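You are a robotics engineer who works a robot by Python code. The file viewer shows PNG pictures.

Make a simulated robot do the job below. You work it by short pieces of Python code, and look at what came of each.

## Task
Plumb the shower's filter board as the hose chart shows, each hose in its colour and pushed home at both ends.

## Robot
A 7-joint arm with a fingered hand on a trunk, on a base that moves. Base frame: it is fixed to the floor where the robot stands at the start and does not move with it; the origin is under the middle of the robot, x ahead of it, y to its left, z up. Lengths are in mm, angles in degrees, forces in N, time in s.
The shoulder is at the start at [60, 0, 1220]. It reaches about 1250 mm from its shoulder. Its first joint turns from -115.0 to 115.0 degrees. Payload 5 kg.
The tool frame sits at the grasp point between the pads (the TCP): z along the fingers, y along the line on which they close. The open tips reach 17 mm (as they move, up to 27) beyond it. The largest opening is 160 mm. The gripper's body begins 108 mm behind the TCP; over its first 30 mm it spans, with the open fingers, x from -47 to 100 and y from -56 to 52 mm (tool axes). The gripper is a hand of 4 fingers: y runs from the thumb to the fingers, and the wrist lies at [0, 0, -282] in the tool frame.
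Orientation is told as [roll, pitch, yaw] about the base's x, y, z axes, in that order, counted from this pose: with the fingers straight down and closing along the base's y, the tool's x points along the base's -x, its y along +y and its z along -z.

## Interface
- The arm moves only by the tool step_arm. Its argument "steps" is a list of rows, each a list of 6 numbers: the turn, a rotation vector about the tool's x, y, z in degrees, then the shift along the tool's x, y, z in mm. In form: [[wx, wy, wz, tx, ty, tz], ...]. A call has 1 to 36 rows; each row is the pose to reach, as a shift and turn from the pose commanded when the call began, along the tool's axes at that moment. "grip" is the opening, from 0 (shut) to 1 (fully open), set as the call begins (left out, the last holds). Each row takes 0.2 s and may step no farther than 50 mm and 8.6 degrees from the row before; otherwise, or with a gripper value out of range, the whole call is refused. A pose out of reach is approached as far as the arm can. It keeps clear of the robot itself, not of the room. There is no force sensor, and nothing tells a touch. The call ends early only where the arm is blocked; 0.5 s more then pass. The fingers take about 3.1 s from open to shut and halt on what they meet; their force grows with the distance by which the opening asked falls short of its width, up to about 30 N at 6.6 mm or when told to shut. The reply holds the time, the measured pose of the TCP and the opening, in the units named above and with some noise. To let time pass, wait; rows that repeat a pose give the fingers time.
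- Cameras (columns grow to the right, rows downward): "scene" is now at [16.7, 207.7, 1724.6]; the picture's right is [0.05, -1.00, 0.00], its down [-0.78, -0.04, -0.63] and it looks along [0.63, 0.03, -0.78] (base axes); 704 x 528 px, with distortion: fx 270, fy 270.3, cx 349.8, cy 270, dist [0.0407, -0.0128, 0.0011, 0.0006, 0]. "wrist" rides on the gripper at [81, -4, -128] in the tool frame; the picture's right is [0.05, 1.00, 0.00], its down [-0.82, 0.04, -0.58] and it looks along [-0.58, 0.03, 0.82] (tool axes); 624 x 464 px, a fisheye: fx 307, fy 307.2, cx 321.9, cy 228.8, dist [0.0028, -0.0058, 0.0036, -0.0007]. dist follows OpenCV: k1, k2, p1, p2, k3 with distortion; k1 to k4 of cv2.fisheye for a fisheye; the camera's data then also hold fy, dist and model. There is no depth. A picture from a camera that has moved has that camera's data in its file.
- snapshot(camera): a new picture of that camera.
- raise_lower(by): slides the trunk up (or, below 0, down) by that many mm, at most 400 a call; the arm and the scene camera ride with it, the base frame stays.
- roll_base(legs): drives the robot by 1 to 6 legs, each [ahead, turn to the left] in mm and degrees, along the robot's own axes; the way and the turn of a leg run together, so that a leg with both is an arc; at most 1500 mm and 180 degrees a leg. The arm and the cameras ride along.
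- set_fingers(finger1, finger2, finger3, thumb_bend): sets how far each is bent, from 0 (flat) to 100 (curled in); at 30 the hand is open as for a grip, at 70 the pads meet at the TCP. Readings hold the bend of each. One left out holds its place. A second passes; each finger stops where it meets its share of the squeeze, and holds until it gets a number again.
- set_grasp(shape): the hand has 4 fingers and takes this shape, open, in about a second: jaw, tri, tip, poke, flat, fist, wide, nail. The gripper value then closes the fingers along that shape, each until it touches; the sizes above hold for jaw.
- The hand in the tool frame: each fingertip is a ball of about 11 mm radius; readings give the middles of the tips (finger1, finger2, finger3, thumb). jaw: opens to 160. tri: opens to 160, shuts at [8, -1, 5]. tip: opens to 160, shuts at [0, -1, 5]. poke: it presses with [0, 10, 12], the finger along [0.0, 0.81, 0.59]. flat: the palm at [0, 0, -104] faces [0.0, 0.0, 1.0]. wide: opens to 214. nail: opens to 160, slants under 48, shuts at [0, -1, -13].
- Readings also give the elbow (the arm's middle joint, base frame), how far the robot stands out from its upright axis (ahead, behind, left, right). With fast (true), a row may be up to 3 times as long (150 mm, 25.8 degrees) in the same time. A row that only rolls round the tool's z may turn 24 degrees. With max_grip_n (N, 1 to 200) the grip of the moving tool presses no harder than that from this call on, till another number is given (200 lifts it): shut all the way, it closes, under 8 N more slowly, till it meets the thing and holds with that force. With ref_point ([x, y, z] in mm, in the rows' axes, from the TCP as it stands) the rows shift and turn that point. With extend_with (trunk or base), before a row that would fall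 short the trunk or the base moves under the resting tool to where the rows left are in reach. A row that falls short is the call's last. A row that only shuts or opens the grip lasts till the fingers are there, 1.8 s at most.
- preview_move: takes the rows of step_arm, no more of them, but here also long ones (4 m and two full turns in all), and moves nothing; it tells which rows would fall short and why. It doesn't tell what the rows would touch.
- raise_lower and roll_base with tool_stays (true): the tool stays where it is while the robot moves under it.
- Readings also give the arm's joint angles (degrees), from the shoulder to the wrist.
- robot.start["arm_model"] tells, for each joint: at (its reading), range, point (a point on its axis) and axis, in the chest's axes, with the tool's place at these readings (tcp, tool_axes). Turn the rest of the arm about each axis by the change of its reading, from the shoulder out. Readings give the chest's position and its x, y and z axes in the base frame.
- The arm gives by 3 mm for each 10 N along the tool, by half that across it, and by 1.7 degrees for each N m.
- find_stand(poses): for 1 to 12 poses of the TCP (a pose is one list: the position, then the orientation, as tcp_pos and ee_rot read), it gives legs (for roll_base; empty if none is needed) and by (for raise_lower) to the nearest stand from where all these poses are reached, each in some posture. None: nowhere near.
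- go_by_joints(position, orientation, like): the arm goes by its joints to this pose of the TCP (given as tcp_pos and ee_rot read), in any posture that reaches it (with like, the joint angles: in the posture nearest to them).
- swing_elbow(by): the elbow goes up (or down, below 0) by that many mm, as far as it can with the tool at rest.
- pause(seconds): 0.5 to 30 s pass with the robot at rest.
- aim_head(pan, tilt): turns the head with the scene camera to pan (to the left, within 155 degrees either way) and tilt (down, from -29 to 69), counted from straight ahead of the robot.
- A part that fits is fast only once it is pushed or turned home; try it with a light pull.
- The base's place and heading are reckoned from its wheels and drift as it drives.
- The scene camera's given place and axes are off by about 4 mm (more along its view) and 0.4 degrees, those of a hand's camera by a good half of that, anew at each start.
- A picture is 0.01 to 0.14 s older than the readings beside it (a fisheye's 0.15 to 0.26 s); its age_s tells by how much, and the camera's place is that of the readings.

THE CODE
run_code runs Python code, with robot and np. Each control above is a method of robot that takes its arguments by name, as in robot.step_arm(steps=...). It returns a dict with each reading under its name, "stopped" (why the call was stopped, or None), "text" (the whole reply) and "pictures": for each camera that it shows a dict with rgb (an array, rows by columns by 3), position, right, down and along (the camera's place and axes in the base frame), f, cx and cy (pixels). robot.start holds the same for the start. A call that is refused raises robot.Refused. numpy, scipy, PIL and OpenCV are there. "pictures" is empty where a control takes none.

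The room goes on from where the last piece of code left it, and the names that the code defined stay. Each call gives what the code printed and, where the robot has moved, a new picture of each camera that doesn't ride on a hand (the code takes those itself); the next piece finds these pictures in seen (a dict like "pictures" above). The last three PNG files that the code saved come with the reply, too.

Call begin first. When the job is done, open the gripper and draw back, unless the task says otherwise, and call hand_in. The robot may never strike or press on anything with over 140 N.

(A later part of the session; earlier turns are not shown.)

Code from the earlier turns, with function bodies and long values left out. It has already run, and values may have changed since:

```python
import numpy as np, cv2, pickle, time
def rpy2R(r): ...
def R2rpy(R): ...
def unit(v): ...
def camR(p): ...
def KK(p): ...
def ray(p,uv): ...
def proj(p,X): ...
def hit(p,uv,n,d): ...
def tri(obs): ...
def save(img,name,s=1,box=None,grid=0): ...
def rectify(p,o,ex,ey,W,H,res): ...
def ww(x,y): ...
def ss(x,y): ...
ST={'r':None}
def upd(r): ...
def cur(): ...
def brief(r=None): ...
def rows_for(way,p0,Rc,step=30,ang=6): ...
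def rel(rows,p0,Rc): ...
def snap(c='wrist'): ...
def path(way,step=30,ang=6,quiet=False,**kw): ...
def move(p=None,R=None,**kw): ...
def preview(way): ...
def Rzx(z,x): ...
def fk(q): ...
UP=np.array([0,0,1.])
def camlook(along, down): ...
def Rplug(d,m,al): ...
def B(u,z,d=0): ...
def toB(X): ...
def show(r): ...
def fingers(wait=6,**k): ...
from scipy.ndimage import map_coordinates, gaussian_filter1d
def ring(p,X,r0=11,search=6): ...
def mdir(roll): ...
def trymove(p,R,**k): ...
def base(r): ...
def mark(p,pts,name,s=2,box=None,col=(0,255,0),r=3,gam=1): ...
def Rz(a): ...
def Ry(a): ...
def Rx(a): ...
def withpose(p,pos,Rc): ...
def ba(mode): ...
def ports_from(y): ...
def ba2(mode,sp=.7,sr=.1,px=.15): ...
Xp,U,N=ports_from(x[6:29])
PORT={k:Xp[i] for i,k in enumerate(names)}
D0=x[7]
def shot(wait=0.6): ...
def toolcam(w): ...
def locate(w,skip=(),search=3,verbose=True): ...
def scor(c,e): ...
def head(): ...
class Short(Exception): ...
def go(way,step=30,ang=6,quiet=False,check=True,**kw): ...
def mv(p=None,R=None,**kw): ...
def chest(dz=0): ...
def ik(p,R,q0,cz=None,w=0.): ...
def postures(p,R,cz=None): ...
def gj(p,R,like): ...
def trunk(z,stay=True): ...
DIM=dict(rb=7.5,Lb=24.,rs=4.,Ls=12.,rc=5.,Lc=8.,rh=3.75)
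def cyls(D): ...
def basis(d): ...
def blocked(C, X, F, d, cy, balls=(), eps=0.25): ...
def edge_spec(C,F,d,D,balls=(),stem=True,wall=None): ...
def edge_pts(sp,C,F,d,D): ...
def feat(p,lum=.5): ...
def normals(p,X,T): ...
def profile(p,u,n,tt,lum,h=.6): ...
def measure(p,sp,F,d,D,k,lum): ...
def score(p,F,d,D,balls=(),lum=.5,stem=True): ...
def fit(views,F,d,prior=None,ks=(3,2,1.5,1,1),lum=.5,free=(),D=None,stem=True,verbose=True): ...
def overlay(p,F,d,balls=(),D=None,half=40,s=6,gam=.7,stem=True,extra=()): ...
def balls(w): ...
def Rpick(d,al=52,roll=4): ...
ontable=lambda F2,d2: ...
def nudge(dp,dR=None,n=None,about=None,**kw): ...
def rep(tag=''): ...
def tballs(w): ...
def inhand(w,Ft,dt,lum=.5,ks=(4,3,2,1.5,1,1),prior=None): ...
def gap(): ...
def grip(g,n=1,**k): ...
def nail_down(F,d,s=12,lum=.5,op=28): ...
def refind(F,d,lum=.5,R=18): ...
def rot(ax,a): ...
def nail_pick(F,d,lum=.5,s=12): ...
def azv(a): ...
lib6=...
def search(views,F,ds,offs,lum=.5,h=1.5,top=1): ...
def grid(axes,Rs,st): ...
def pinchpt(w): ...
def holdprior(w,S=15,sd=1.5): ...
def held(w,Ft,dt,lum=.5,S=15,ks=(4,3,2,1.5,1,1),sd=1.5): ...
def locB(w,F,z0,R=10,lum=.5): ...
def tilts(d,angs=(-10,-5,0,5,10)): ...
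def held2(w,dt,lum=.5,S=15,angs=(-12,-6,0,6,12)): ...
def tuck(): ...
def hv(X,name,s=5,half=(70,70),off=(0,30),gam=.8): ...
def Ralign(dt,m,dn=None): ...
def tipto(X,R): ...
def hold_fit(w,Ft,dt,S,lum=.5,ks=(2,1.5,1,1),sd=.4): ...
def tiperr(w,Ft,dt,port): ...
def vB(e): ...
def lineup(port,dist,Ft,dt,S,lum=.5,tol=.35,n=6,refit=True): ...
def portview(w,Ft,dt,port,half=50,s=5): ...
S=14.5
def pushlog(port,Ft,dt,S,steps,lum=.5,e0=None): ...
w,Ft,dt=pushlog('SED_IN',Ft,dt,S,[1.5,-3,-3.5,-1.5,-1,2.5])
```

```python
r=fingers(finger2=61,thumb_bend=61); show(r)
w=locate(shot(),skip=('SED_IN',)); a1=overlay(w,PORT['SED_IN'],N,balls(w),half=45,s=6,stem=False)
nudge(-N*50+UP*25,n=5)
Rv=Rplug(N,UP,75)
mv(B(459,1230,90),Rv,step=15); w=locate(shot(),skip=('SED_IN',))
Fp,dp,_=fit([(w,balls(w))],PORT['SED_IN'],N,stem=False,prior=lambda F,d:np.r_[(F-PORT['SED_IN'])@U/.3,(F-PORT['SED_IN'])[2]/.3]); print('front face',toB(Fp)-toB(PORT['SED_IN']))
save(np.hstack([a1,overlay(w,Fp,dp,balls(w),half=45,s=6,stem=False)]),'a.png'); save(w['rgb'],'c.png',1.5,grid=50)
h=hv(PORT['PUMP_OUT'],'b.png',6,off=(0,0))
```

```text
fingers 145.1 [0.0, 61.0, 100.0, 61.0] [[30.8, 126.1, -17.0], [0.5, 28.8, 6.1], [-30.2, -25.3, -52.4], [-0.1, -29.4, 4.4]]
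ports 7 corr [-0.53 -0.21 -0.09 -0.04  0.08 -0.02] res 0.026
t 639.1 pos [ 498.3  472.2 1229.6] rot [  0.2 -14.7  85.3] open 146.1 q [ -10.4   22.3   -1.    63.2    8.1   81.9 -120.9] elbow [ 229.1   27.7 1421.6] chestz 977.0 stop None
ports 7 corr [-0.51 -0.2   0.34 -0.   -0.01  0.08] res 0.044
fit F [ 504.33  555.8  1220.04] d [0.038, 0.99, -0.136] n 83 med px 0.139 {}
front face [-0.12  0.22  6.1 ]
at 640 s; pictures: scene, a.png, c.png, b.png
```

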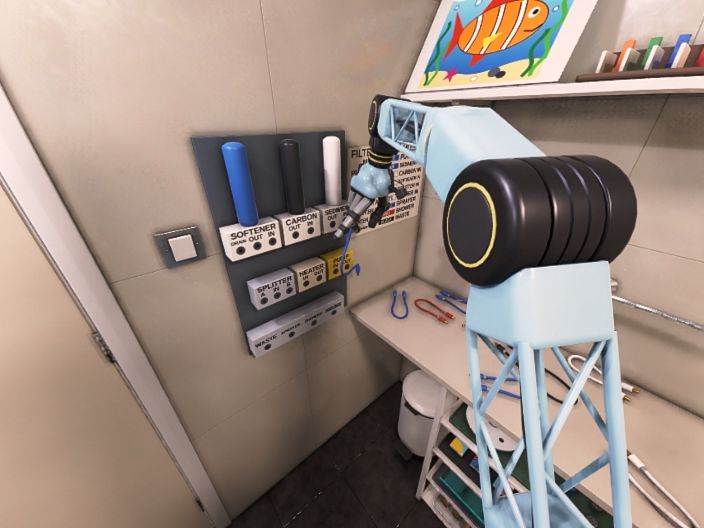

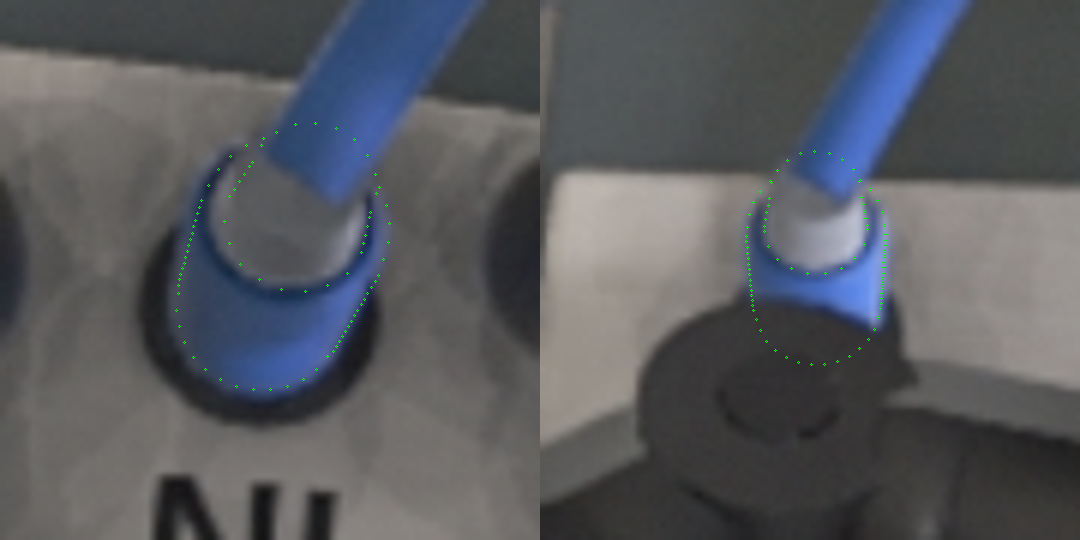

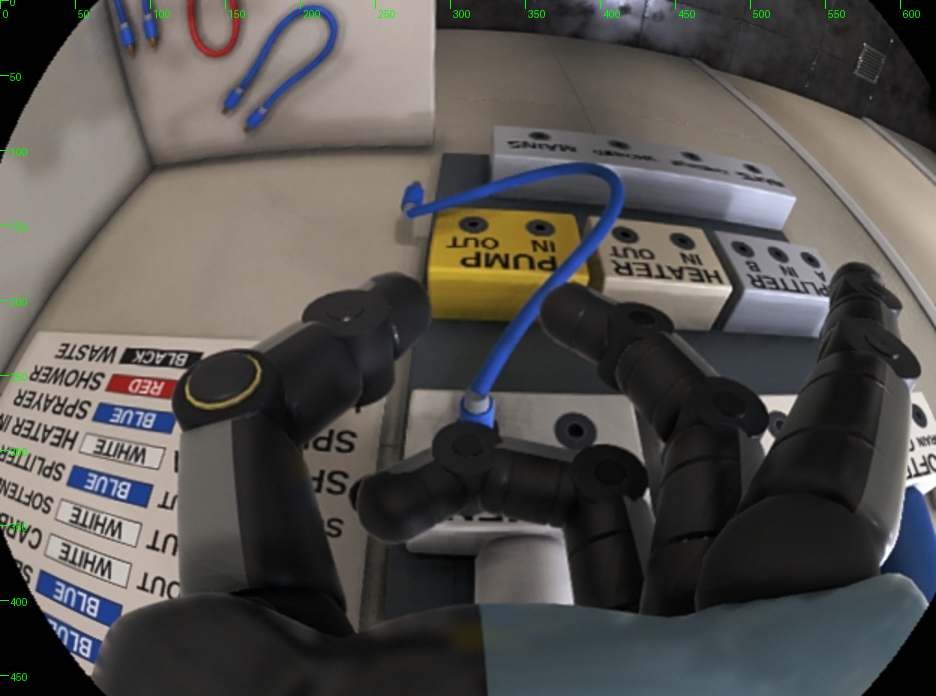

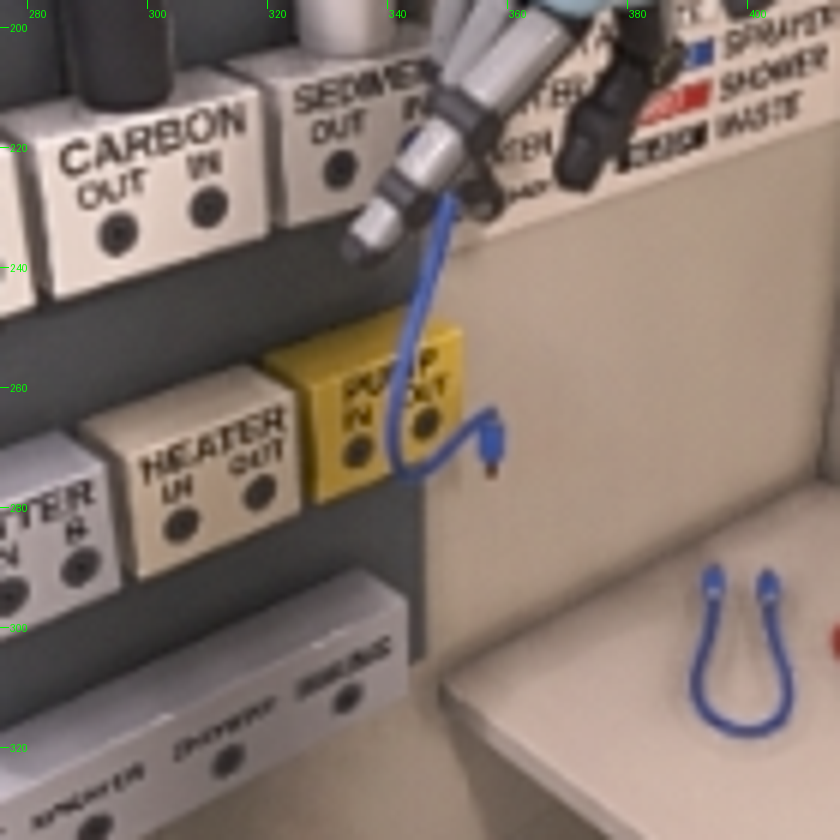

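```python
J,e=tri([(w,(273.5,140)),(h,(357.3,264.2))]); print('joint',toB(J),e)
def colmask(p,col):
    g=cv2.GaussianBlur(p['rgb'].astype(np.float32),(0,0),.6); R_,G_,B_=g[...,0],g[...,1],g[...,2]; L=g.mean(2)+15
    if col=='blue': return (B_-R_)/L>.45
    if col=='red': return (R_-G_)/L>.6
def curve3d(p,pts,q,m):
    """for pixels pts of p, the depth at which the ray falls on mask m of picture q"""
    out=[]; dtm=cv2.distanceTransform(m.astype(np.uint8),cv2.DIST_L2,3)-cv2.distanceTransform((~m).astype(np.uint8),cv2.DIST_L2,3)
    for uv in pts:
        ds=np.arange(-30,130,1.); X=np.array([hit(p,uv,N,D0-d_) for d_ in ds]); u=proj(q,X)
        v=map_coordinates(dtm,[u[:,1],u[:,0]],order=1); pk=[i for i in range(1,len(v)-1) if v[i]>0 and v[i]>=v[i-1] and v[i]>v[i+1]]
        print(uv,[toB(X[i]).round(0) for i in pk])
curve3d(w,[(300,132),(330,123),(360,115),(390,111),(410,120),(404,145),(370,190),(340,232)],h,colmask(h,'blue'))
```

```text
joint [ 510.75 1042.49    5.43] [0.63 0.2 ]
(300, 132) [array([ 480., 1056.,   26.])]
(330, 123) []
(360, 115) []
(390, 111) []
(410, 120) []
(404, 145) [array([ 393., 1129.,   66.])]
(370, 190) [array([ 421., 1159.,   42.]), array([ 423., 1167.,   49.]), array([ 425., 1176.,   57.])]
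(340, 232) [array([ 445., 1199.,   38.]), array([ 445., 1202.,   42.])]
at 640 s; pictures: none, as the robot has not moved
```

```python
T0=PORT['SED_IN']-N*32; ea=unit((J-T0)*[1,1,0]); nn=np.cross(ea,UP)
for uv in [(273.5,140),(300,135),(330,123),(360,114),(390,111),(410,120),(404,147),(370,190),(340,230),(322,262)]:
    X=hit(w,uv,nn,T0@nn); print(uv,'along %.0f down %.0f'%((X-T0)@ea,(T0-X)[2]),toB(X).round(0))
im=rectify(h,T0-ea*150+UP*30,ea,-UP,600,600,.5); im2=rectify(w,T0-ea*150+UP*30,ea,-UP,600,600,.5)
save(np.hstack([im,im2]),'a.png',grid=100)
```

```text
(273.5, 140) along 59 down 179 [ 511. 1041.    5.]
(300, 135) along 25 down 166 [ 481. 1054.   21.]
(330, 123) along -10 down 168 [ 450. 1052.   37.]
(360, 114) along -43 down 164 [ 420. 1056.   51.]
(390, 111) along -72 down 151 [ 394. 1069.   65.]
(410, 120) along -87 down 125 [ 381. 1095.   71.]
(404, 147) along -73 down 89 [ 393. 1131.   65.]
(370, 190) along -40 down 51 [ 423. 1168.   50.]
(340, 230) along -15 down 22 [ 445. 1198.   39.]
(322, 262) along -2 down -1 [ 457. 1221.   33.]
at 640 s; pictures: a.png
```

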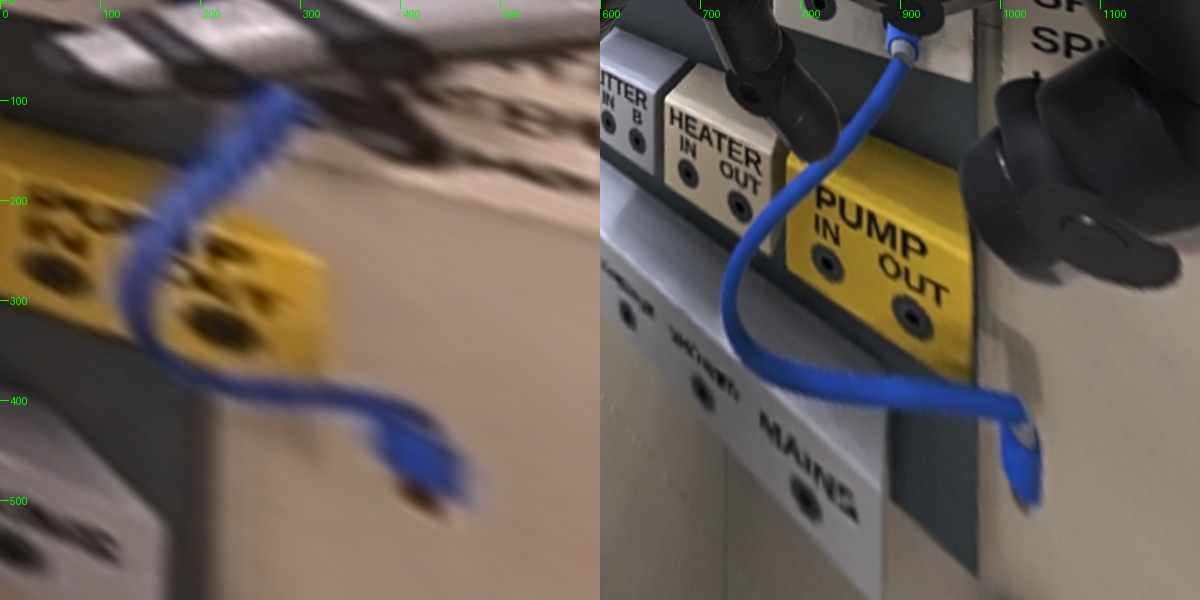

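```python
Rp=Rplug(N,UP,40)
mv(B(459,1230,150),step=20,quiet=True)
fingers(finger2=68,thumb_bend=68)
trunk(880)
go([(B(381,1095,150),Rp),(B(381,1095,105),Rp)],step=20)
w=shot(); save(w['rgb'],'a.png',1.5)
go([(B(378,1095,70),Rp),(B(374,1095,42),Rp)],step=5)
w=shot(1); save(w['rgb'],'b.png',1.5)
go([(B(374,1095,130),Rp)],step=15)
w=locate(shot(2),skip=('SED_IN',)); save(w['rgb'],'c.png',1.5,grid=50)
```

```text
t 645.2 pos [ 492.9  412.7 1231.6] rot [  0.2 -14.8  85.3] open 132.7 q [  -9.3   18.7   -3.5   55.9    9.5   93.  -122.6] elbow [ 220.3   -0.6 1339. ] chestz 880.6 stop None
t 647.8 pos [ 420.3  463.5 1091.9] rot [ -0.2 -49.8  85.7] open 132.7 q [  -8.5    1.7   -0.1  106.6   44.6   35.1 -151. ] elbow [ 135.5 -113.1 1378. ] chestz 880.6 stop None
t 651.6 pos [ 417.2  528.6 1096.6] rot [ -0.3 -50.   85.8] open 132.7 q [ -11.2    7.4    1.4   99.5   40.1   33.3 -144.2] elbow [ 160.2  -71.5 1368.1] chestz 880.6 stop None
t 654.8 pos [ 411.2  438.7 1094.2] rot [  0.1 -49.9  85.3] open 132.8 q [  -7.6   -1.1   -0.2  109.5   45.5   35.7 -152.2] elbow [ 119.2 -131.8 1380.2] chestz 880.6 stop None
ports 8 corr [-0.89  0.12  0.28  0.01  0.04 -0.  ] res 0.033
at 657 s; pictures: scene, a.png, b.png, c.png
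```

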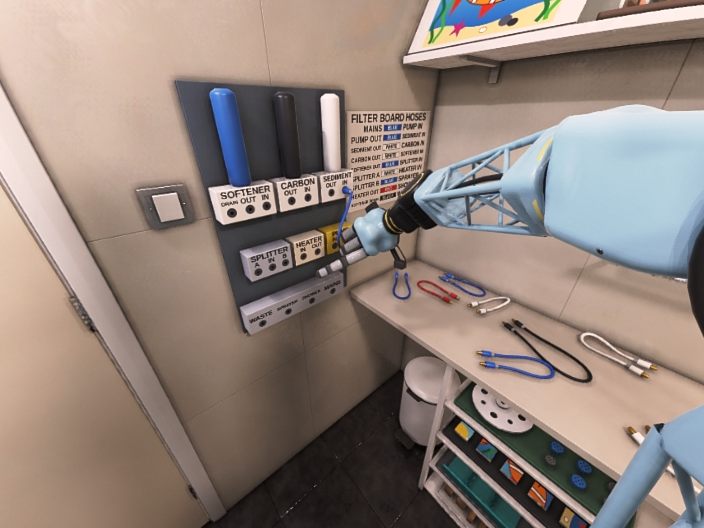

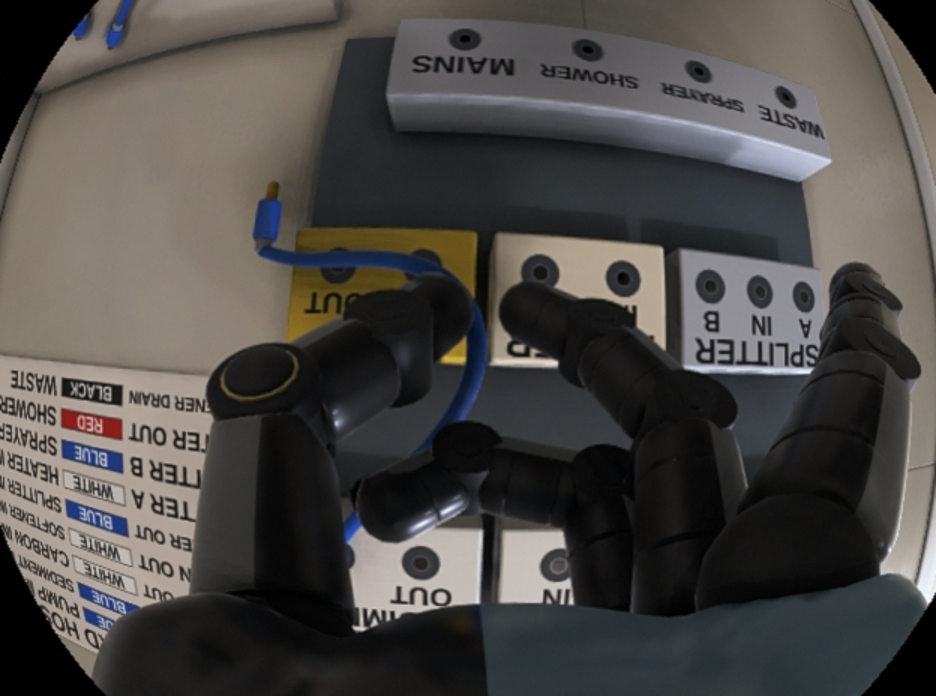

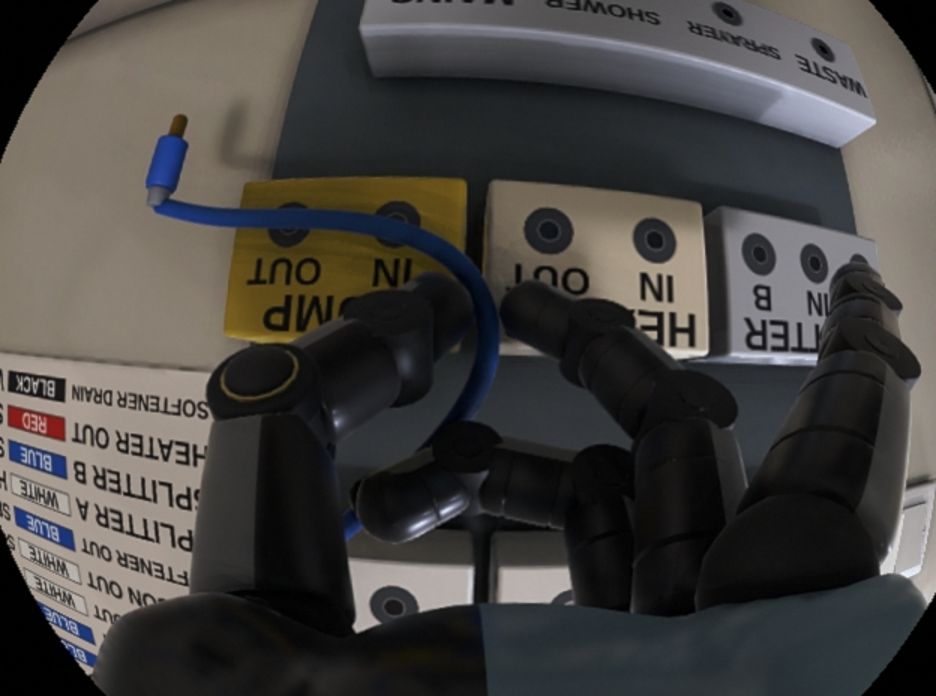

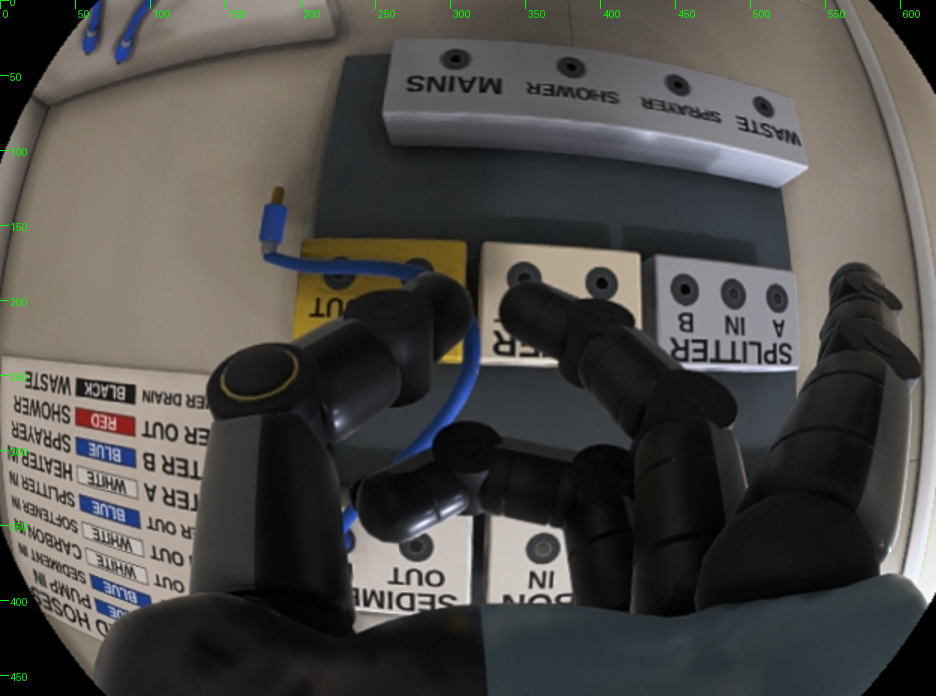

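```python
ims=[]
go([(B(366,1095,105),Rp)],step=20,quiet=True)
for d_ in (85,70,55,42):
    go([(B(364,1095,d_),Rp)],step=5,quiet=True); w=shot(); ims.append(w['rgb'][40:400,60:460])
go([(B(364,1095,130),Rp)],step=15)
w=locate(shot(2),skip=('SED_IN',)); ims.append(w['rgb'][40:400,60:460]); ims.append(ims[0]*0)
save(np.vstack([np.hstack(ims[:3]),np.hstack(ims[3:])]),'a.png')
```

```text
t 667.3 pos [ 400.3  440.2 1096.9] rot [ -0.1 -49.8  85.6] open 132.8 q [  -7.5   -1.7    1.1  109.9   44.7   35.  -150.8] elbow [ 118.6 -137.1 1379.9] chestz 880.6 stop None
ports 9 corr [-0.74 -0.2   0.13 -0.   -0.    0.04] res 0.017
at 669 s; pictures: scene, a.png
```

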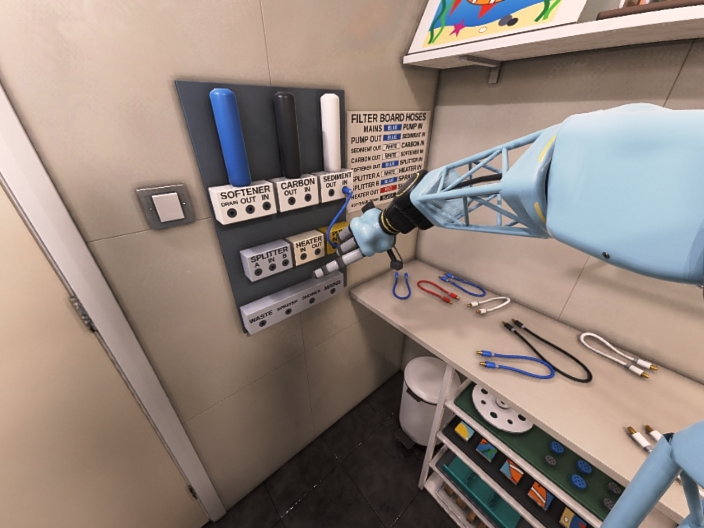

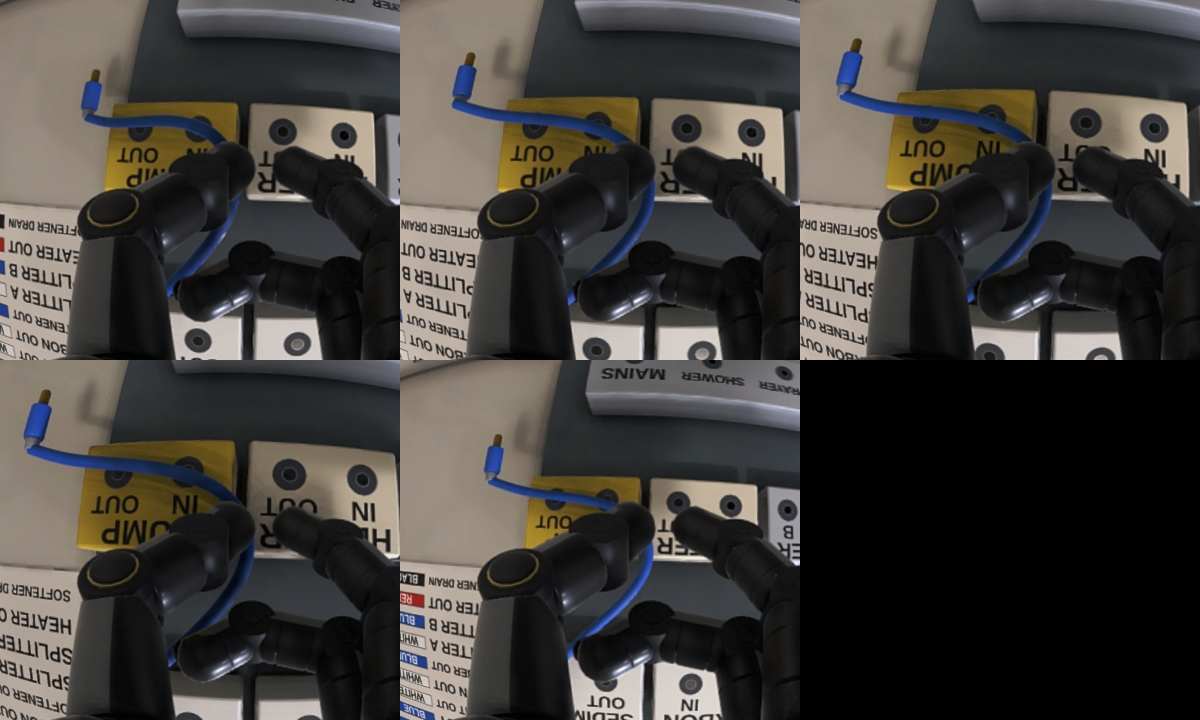

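```python
w_old=w
Jg=hit(w_old,(154,156),UP,1042); print('guess',toB(Jg))
go([(B(440,1080,170),Rp)],quiet=True)
r=upd(robot.set_grasp(shape='tip')); grip(40/160,2,max_grip_n=200)
def hdir(phi): a=np.radians(phi); return N*np.cos(a)-U*np.sin(a)    # phi>0: coming from the right
hh=hdir(8); Rg=Rplug(-UP,-hh,50)
go([(B(480,1080,160),Rp@Rz(90)),(Jg-hh*70+UP*30,Rg)],ang=7)
v1=locate(shot(),skip=('SED_IN',))
mv(Jg-hh*45-UP*15); v2=locate(shot(),skip=('SED_IN',))
save(np.hstack([mark(v,[Jg],None,1,gam=.7) for v in (v1,v2)]),'a.png')
```

```text
guess [ 505.54 1042.     51.1 ]
t 678.5 pos [ 552.5  438.6 1074.5] rot [ -0.4  50.4 -86.8] open 40.9 q [ -5.9  13.1 -13.9  95.7  57.1  53.4   6.3] elbow [ 208.6  -47.5 1357.2] chestz 880.4 stop None
ports 6 corr [-0.36 -0.56 -1.16 -0.04  0.02 -0.01] res 0.022
t 679.9 pos [ 550.   461.9 1024.6] rot [ -0.3  50.4 -86.6] open 40.9 q [ -5.9  16.1 -12.2  97.8  60.8  49.4   1.8] elbow [ 221.   -24.1 1349.3] chestz 880.5 stop None
ports 3 corr [ 0.06 -1.15 -0.24 -0.02  0.01  0.02] res 0.014
at 680 s; pictures: scene, a.png
```

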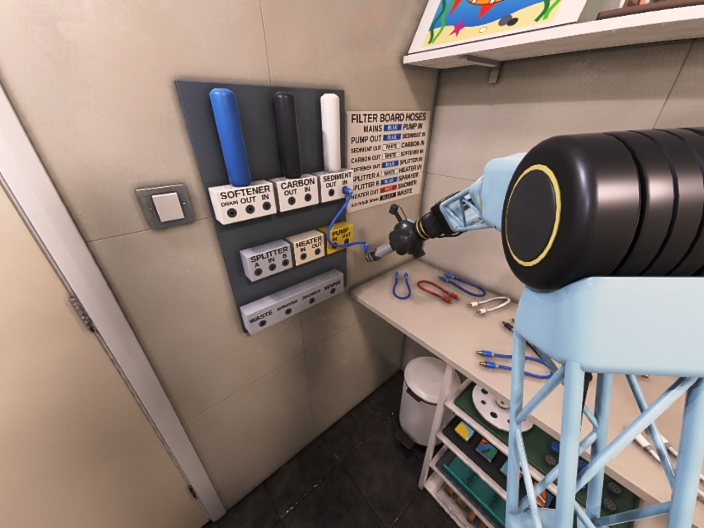

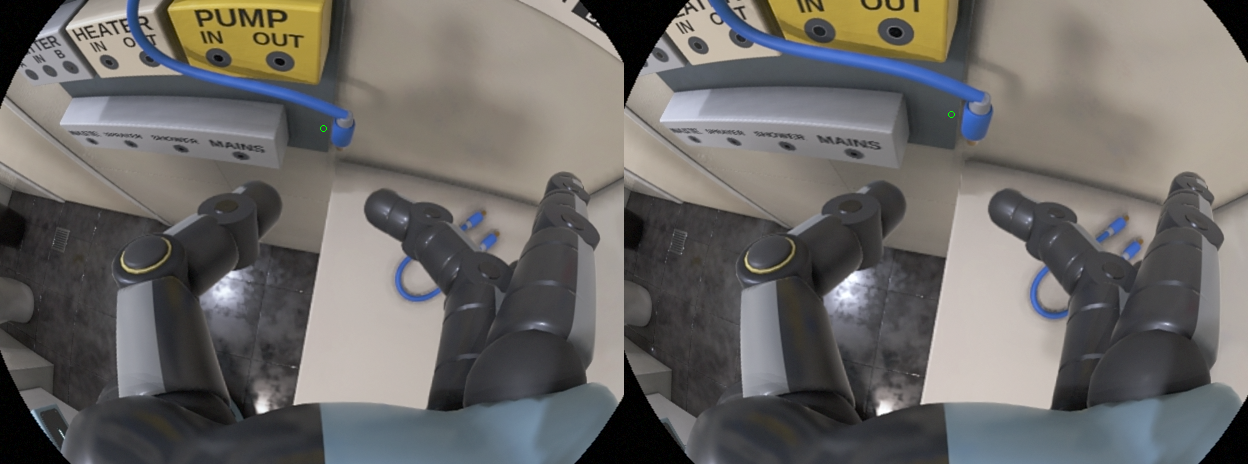

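```python
def find_dangling(views,Jg,R=(20,20,12),lum=.5):
    vs=[(v,balls(v)) for v in views]
    b=search(vs,Jg-UP*32,[-UP],grid([U,N,UP],R,[1.5,1.5,2]),lum=lum)
    F,d,_=fit(vs,b[1],-UP,prior=lambda F2,d2:d2[:2]*200,ks=(3,2,1,1),lum=lum); print('score',round(b[0],2),'F',toB(F)); return F
F=find_dangling([v1,v2,w_old],Jg+U*10+N*5); z0=F[2]
o1=[overlay(v,F,-UP,half=35,s=5) for v in (v1,v2,w_old)]
def close_in(F,z0,S=15,lum=.5,skip=(),op=27):
    w=shot(); nudge(F+UP*S-pinchpt(w)-hh*18,n=4); grip(op/160,2); 
    w=shot(1); F,d=locB(w,F,z0,R=8,lum=lum); nudge(F+UP*S-pinchpt(w),n=4)
    for it in range(4):
        w=shot(1); F,d=locB(w,F,z0,R=6,lum=lum); e=F+UP*S-pinchpt(w); print('  err',np.array([e@hh,e@np.cross(hh,UP),e[2]]))
        if abs(e@hh)<.6 and abs(e@np.cross(hh,UP))<1.2 and abs(e[2])<1.6: break
        if it<3: nudge(e)
    return w,F,d
w,F,d=close_in(F,z0)
save(np.hstack(o1+[overlay(w,F,d,balls(w),half=35,s=5)]),'a.png'); save(w['rgb'],'b.png',1.5)
```

```text
fit F [ 561.52  520.86 1010.16] d [-0.008, -0.007, -1.0] n 285 med px 0.234 {}
score 7.59 F [ 518.24 1010.16   36.37]
fit F [ 562.1   520.21 1013.1 ] d [0.001, 0.004, -1.0] n 85 med px 0.119 {}
fit F [ 562.85  521.6  1011.94] d [-0.002, -0.002, -1.0] n 85 med px 0.097 {}
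  err [ 0.56 -0.45 -0.82]
at 687 s; pictures: scene, a.png, b.png
```

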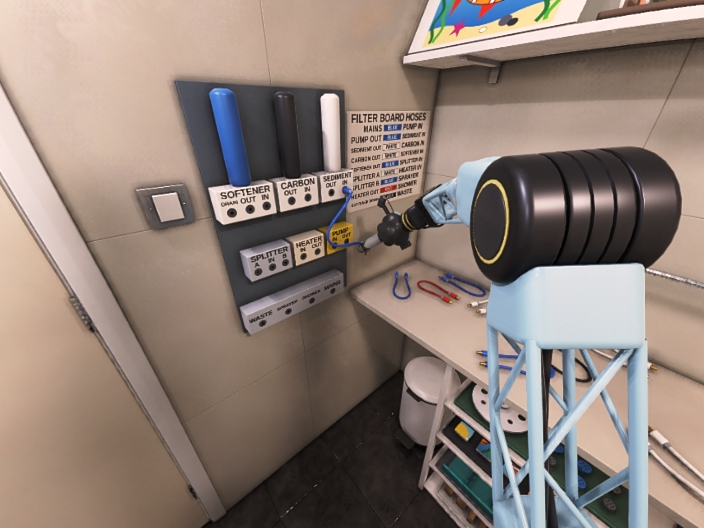

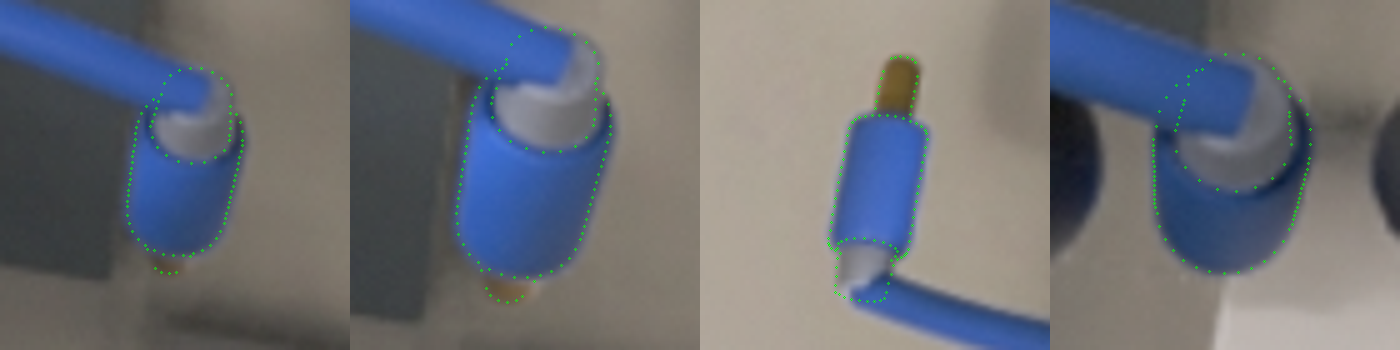

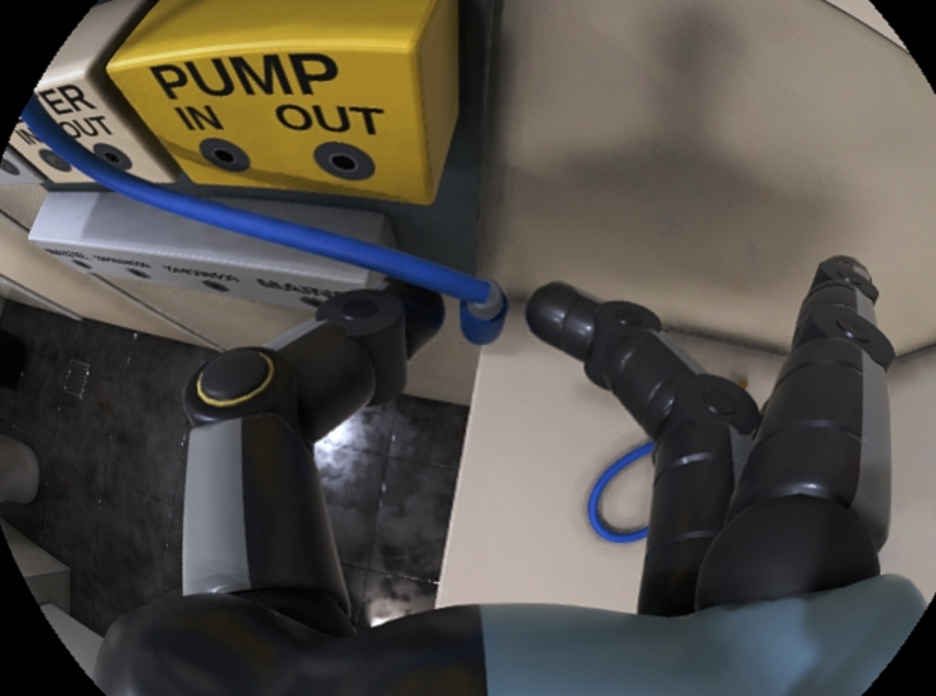

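```python
for v in (v2,w):
    fit([(v,balls(v))],F,-UP,prior=lambda F2,d2:np.r_[d2[:2]*1000,(F2[2]-1010.2)/.05],ks=(1.5,1,1),free=['rb','rc','Lb','bev'])
DIM.update(rb=7.85,rc=5.8,bev=.25)
def recentre(F,z0,S=15,lum=.5):
    for it in range(4):
        w=shot(1); F,d=locB(w,F,z0,R=6,lum=lum); e=F+UP*S-pinchpt(w); print('  err',np.array([e@hh,e@np.cross(hh,UP),e[2]]))
        if abs(e@hh)<.6 and abs(e@np.cross(hh,UP))<1.2 and abs(e[2])<1.5: break
        if it<3: nudge(e)
    return w,F,d,float(pinchpt(w)[2]-F[2])
def pinch(w,F,d,S,lum=.5):
    dt=w['R'].T@d
    grip(0,max_grip_n=6); upd(robot.pause(seconds=.8)); grip(0,2,max_grip_n=30); upd(robot.pause(seconds=.8)); show(ST['r'])
    if gap()<27: raise Short('nothing held')
    w=shot(); return (w,)+held2(w,dt,lum,S)
w,F,d,S=recentre(F,z0); print(S)
w,Ft,dt=pinch(w,F,d,S); a1=overlay(toolcam(w),Ft,dt,tballs(w),half=45,s=5)
nudge(-N*35,n=4)
tuck(); w=shot(); Ft,dt=held2(w,dt,S=S)
save(np.hstack([a1,overlay(toolcam(w),Ft,dt,tballs(w),half=45,s=5)]),'a.png'); save(w['rgb'],'b.png',1.5)
```

```text
fit F [ 561.65  520.95 1010.2 ] d [-0.0, -0.0, -1.0] n 91 med px 0.081 {'rb': np.float64(7.92), 'rc': np.float64(5.73), 'Lb': np.float64(23.39), 'bev': np.float64(0.17)}
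fit F [ 562.88  522.18 1010.2 ] d [-0.0, 0.0, -1.0] n 87 med px 0.075 {'rb': np.float64(7.79), 'rc': np.float64(5.99), 'Lb': np.float64(24.44), 'bev': np.float64(0.17)}
fit F [ 562.88  522.27 1010.11] d [-0.002, -0.004, -1.0] n 85 med px 0.082 {}
  err [ 1.17 -0.38 -2.61]
fit F [ 562.04  521.09 1010.55] d [-0.005, -0.006, -1.0] n 85 med px 0.112 {}
  err [-0.44 -0.41  0.01]
14.99344183968924
tip 12.1 [26.0, 68.0, 26.0, 67.0] [[29.9, 95.2, 4.2], [-0.1, 15.9, 6.0], [-30.3, 94.8, 4.5], [-0.1, -16.2, 3.2]]
fit F [-11.72   0.66  12.95] d [-0.785, 0.093, 0.613] n 46 med px 0.22 {}
   alpha 52.0 yaw 5.3 s -14.1 off [-0.54 -1.84 -0.41] gap 32.2 tip [-22.71   1.97  21.52]
fingers 131.9 [0.0, 68.0, 100.0, 67.0] [[30.3, 126.8, -16.3], [-0.1, 15.9, 6.0], [-30.5, -24.8, -51.7], [-0.1, -16.2, 3.2]]
fit F [-11.9    0.69  13.08] d [-0.803, 0.078, 0.591] n 46 med px 0.136 {}
   alpha 53.6 yaw 4.4 s -14.4 off [-0.26 -1.62 -0.14] gap 32.2 tip [-23.14   1.77  21.35]
at 702 s; pictures: scene, a.png, b.png
```

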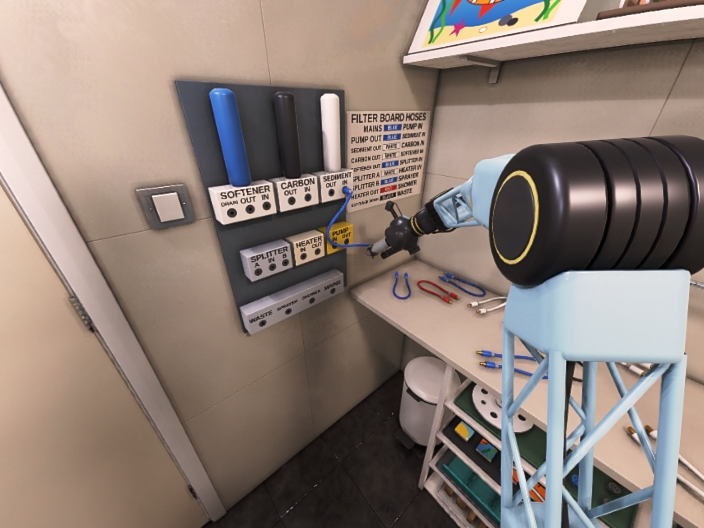

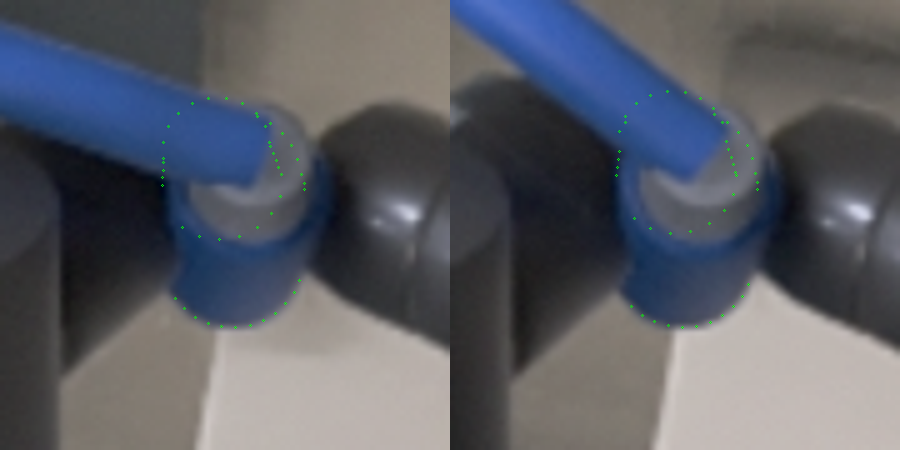

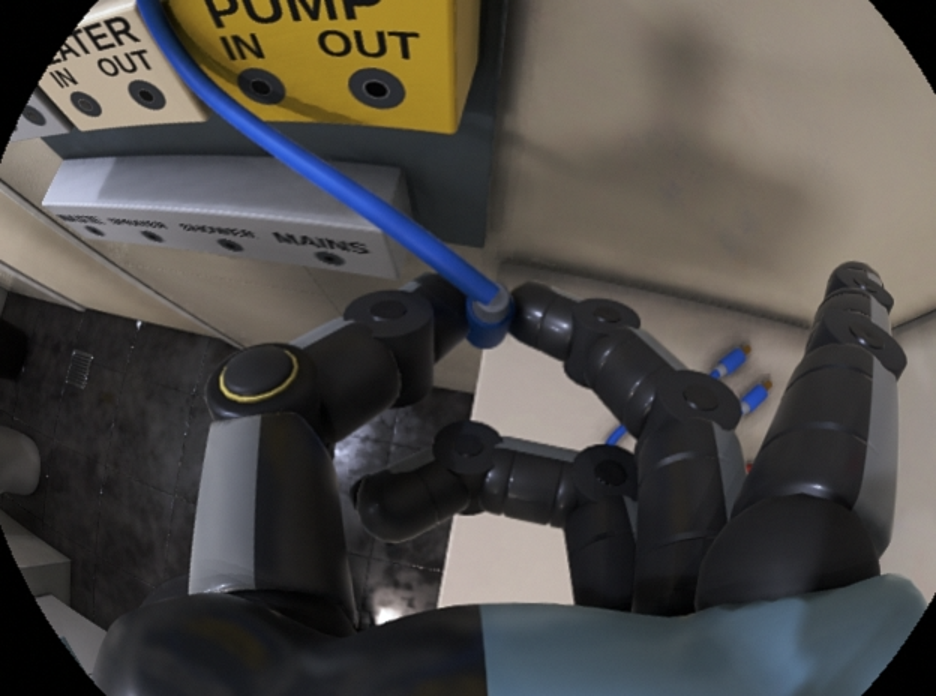

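```python
lib6=lib6.replace("                if (junction and side)","                if SWIVEL[0] and i>=1 and f==0 and np.cos(th)<.1: continue\n                if SWIVEL[0] and i==2 and f==0: continue\n                if (junction and side)")
lib6=lib6.replace("        if i<3:\n","        if i<(2 if SWIVEL[0] else 3):\n").replace("m=int(r*4)","m=int(r*7)")
open('lib6.py','w').write(lib6); D_=dict(DIM); exec(lib6); DIM.update(D_); SWIVEL[0]=True
def pcentre(w): t=w['tips']; return (t[1]*13+t[3]*11)/24*np.array([0,1,1])+np.array([0,-.5,0])
def holdprior(w,S=15,sd=1.5,al=50):
    c=pcentre(w)
    def f(F,d):
        s=(c-F)@d; off=F+s*d-c
        return np.r_[(s+S)/sd,off/np.array([1.,.7,1.]),(np.degrees(np.arcsin(d[1]))+2)/5]
    return f
def held2(w,dt,lum=.5,S=15,angs=(-9,-6,-3,0,3,6,9),sd=.8):
    c=pcentre(w); tc=toolcam(w); vs=[(tc,tballs(w))]; res=[]
    for d_ in tilts(dt,angs):
        e1,e2=basis(d_); res.append(search(vs,c+S*d_,[d_],grid([e1,e2],[1.5,1.5],[.5,.5]),lum=lum,h=1.0))
    res.sort(key=lambda a:-a[0]); out=[]
    for b in res[:4]:
        F_,d_,_=fit(vs,b[1],b[2],prior=holdprior(w,S,sd),ks=(1.5,1,1),lum=lum,verbose=False); out.append((score(tc,F_,d_,DIM,tballs(w),lum),F_,d_))
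    b=max(out,key=lambda a:a[0]); print('   scores',[round(o[0],2) for o in out])
    return held(w,b[1],b[2],lum,S,ks=(1,),sd=sd)
Ft,dt=held2(w,unit([-.766,0,.643]),S=S)
save(overlay(toolcam(w),Ft,dt,tballs(w),half=35,s=9),'a.png')
```

```text
scores [np.float32(6.05), np.float32(6.05), np.float32(6.05), np.float32(6.05)]
fit F [-12.1    0.52  13.4 ] d [-0.787, -0.03, 0.616] n 37 med px 0.083 {}
   alpha 51.9 yaw -1.7 s -14.8 off [-0.34 -0.23 -0.44] gap 32.2 tip [-23.12   0.1   22.03]
at 702 s; pictures: a.png
```

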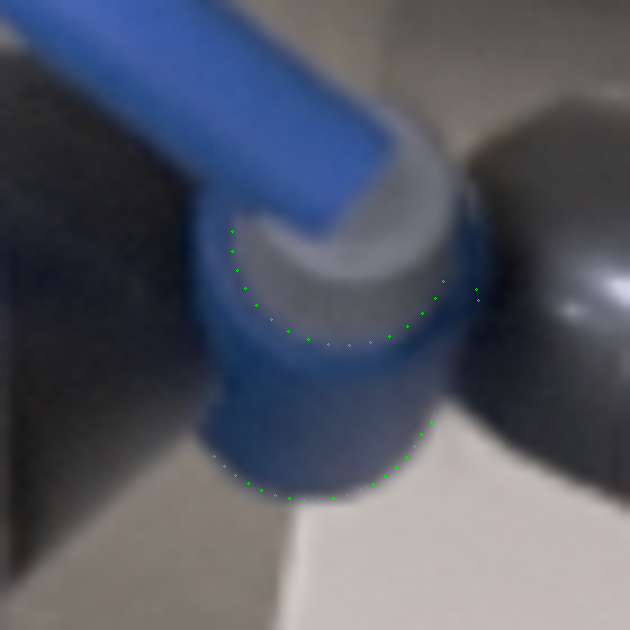

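```python
def Rtz(down,phi=0,roll=0):
    """tool z toward the board, 'down' degrees below level; roll 0 = camera beneath, 180 = camera on top"""
    return Rplug(hdir(phi),UP,down)@Rz(roll)
Ri=Ralign(dt,UP); tipt=Ft+14*dt
pm=B(480,1040,95)
way=[(pm,Rtz(18,0,179)),(pm,Rtz(18,0,90)),(B(465,1045,95),Rtz(25,0,20)),(tipto(PORT['PUMP_OUT']-N*45,Ri),Ri)]
print(preview(way))
go(way,step=15,ang=5); w=locate(shot(1),skip=('SED_IN',)); Ft,dt=held2(w,dt,S=S); save(w['rgb'],'a.png',2); h=hv(PORT['PUMP_OUT'],'b.png',6,off=(0,-10))
```

```text
would fall short: row 6 (row 6: joint 7 at its end (1 is at the shoulder); short by 2.0 mm and 8.0 degrees; another posture of the arm reaches the last pose; with extend_with the robot looks for a place from which the rows are in reach)
fingertips at the last pose, as now bent (base frame): [[379.0, 458.0, 1043.0], [490.0, 489.0, 1047.0], [529.0, 475.0, 1112.0], [522.0, 486.0, 1050.0]]
Traceback (most recent call last):
  File "code88", line 8, in <module>
    go(way,step=15,ang=5); w=locate(shot(1),skip=('SED_IN',)); Ft,dt=held2(w,dt,S=S); save(w['rgb'],'a.png',2); h=hv(PORT['PUMP_OUT'],'b.png',6,off=(0,-10))
    ~~^^^^^^^^^^^^^^^^^^^
Short: preview: would fall short: row 6 (row 6: joint 7 at its end (1 is at the shoulder); short by 2.0 mm and 8.0 degrees; another posture of the arm reaches the last pose; with extend_with the robot looks for a place from which the rows are in reach)
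at 702 s; pictures: scene
```

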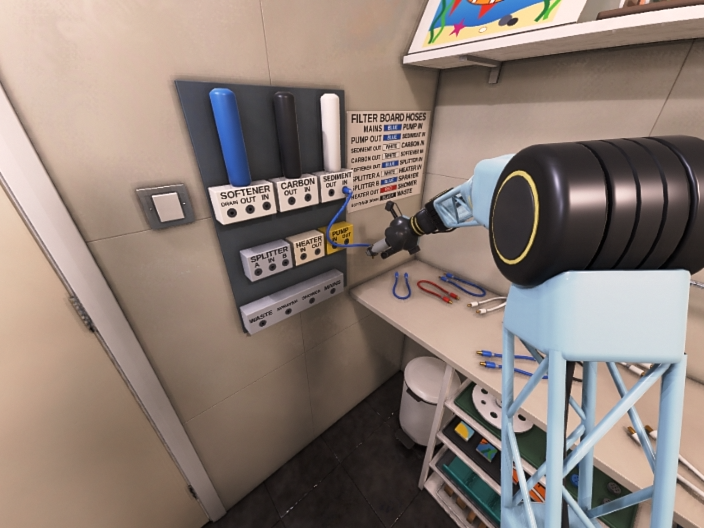

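```python
way=[(pm,Rtz(18,0,179)),(pm,Rtz(18,0,90)),(B(465,1045,95),Rtz(36,0,40)),(tipto(PORT['PUMP_OUT']-N*45,Ri),Ri)]
go(way,step=15,ang=5); w=locate(shot(1),skip=('SED_IN',)); Ft,dt=held2(w,dt,S=S); save(w['rgb'],'a.png',2); h=hv(PORT['PUMP_OUT'],'b.png',6,off=(0,-10))
```

```text
t 711.2 pos [ 505.2  487.1 1052.8] rot [ -1.8 -38.   87.7] open 131.8 q [ -15.1   13.6  -11.8   92.1   33.4   46.7 -144.8] elbow [ 189.2  -27.2 1357.3] chestz 880.1 stop None
ports 5 corr [-0.39 -0.8   0.34  0.01  0.    0.01] res 0.034
   scores [np.float32(6.6), np.float32(6.61), np.float32(6.61), np.float32(6.61)]
fit F [-12.44   0.82  12.96] d [-0.811, -0.023, 0.584] n 37 med px 0.118 {}
   alpha 54.3 yaw -1.3 s -14.8 off [-0.3  -0.03 -0.42] gap 32.2 tip [-23.8    0.51  21.14]
at 713 s; pictures: scene, a.png, b.png
```

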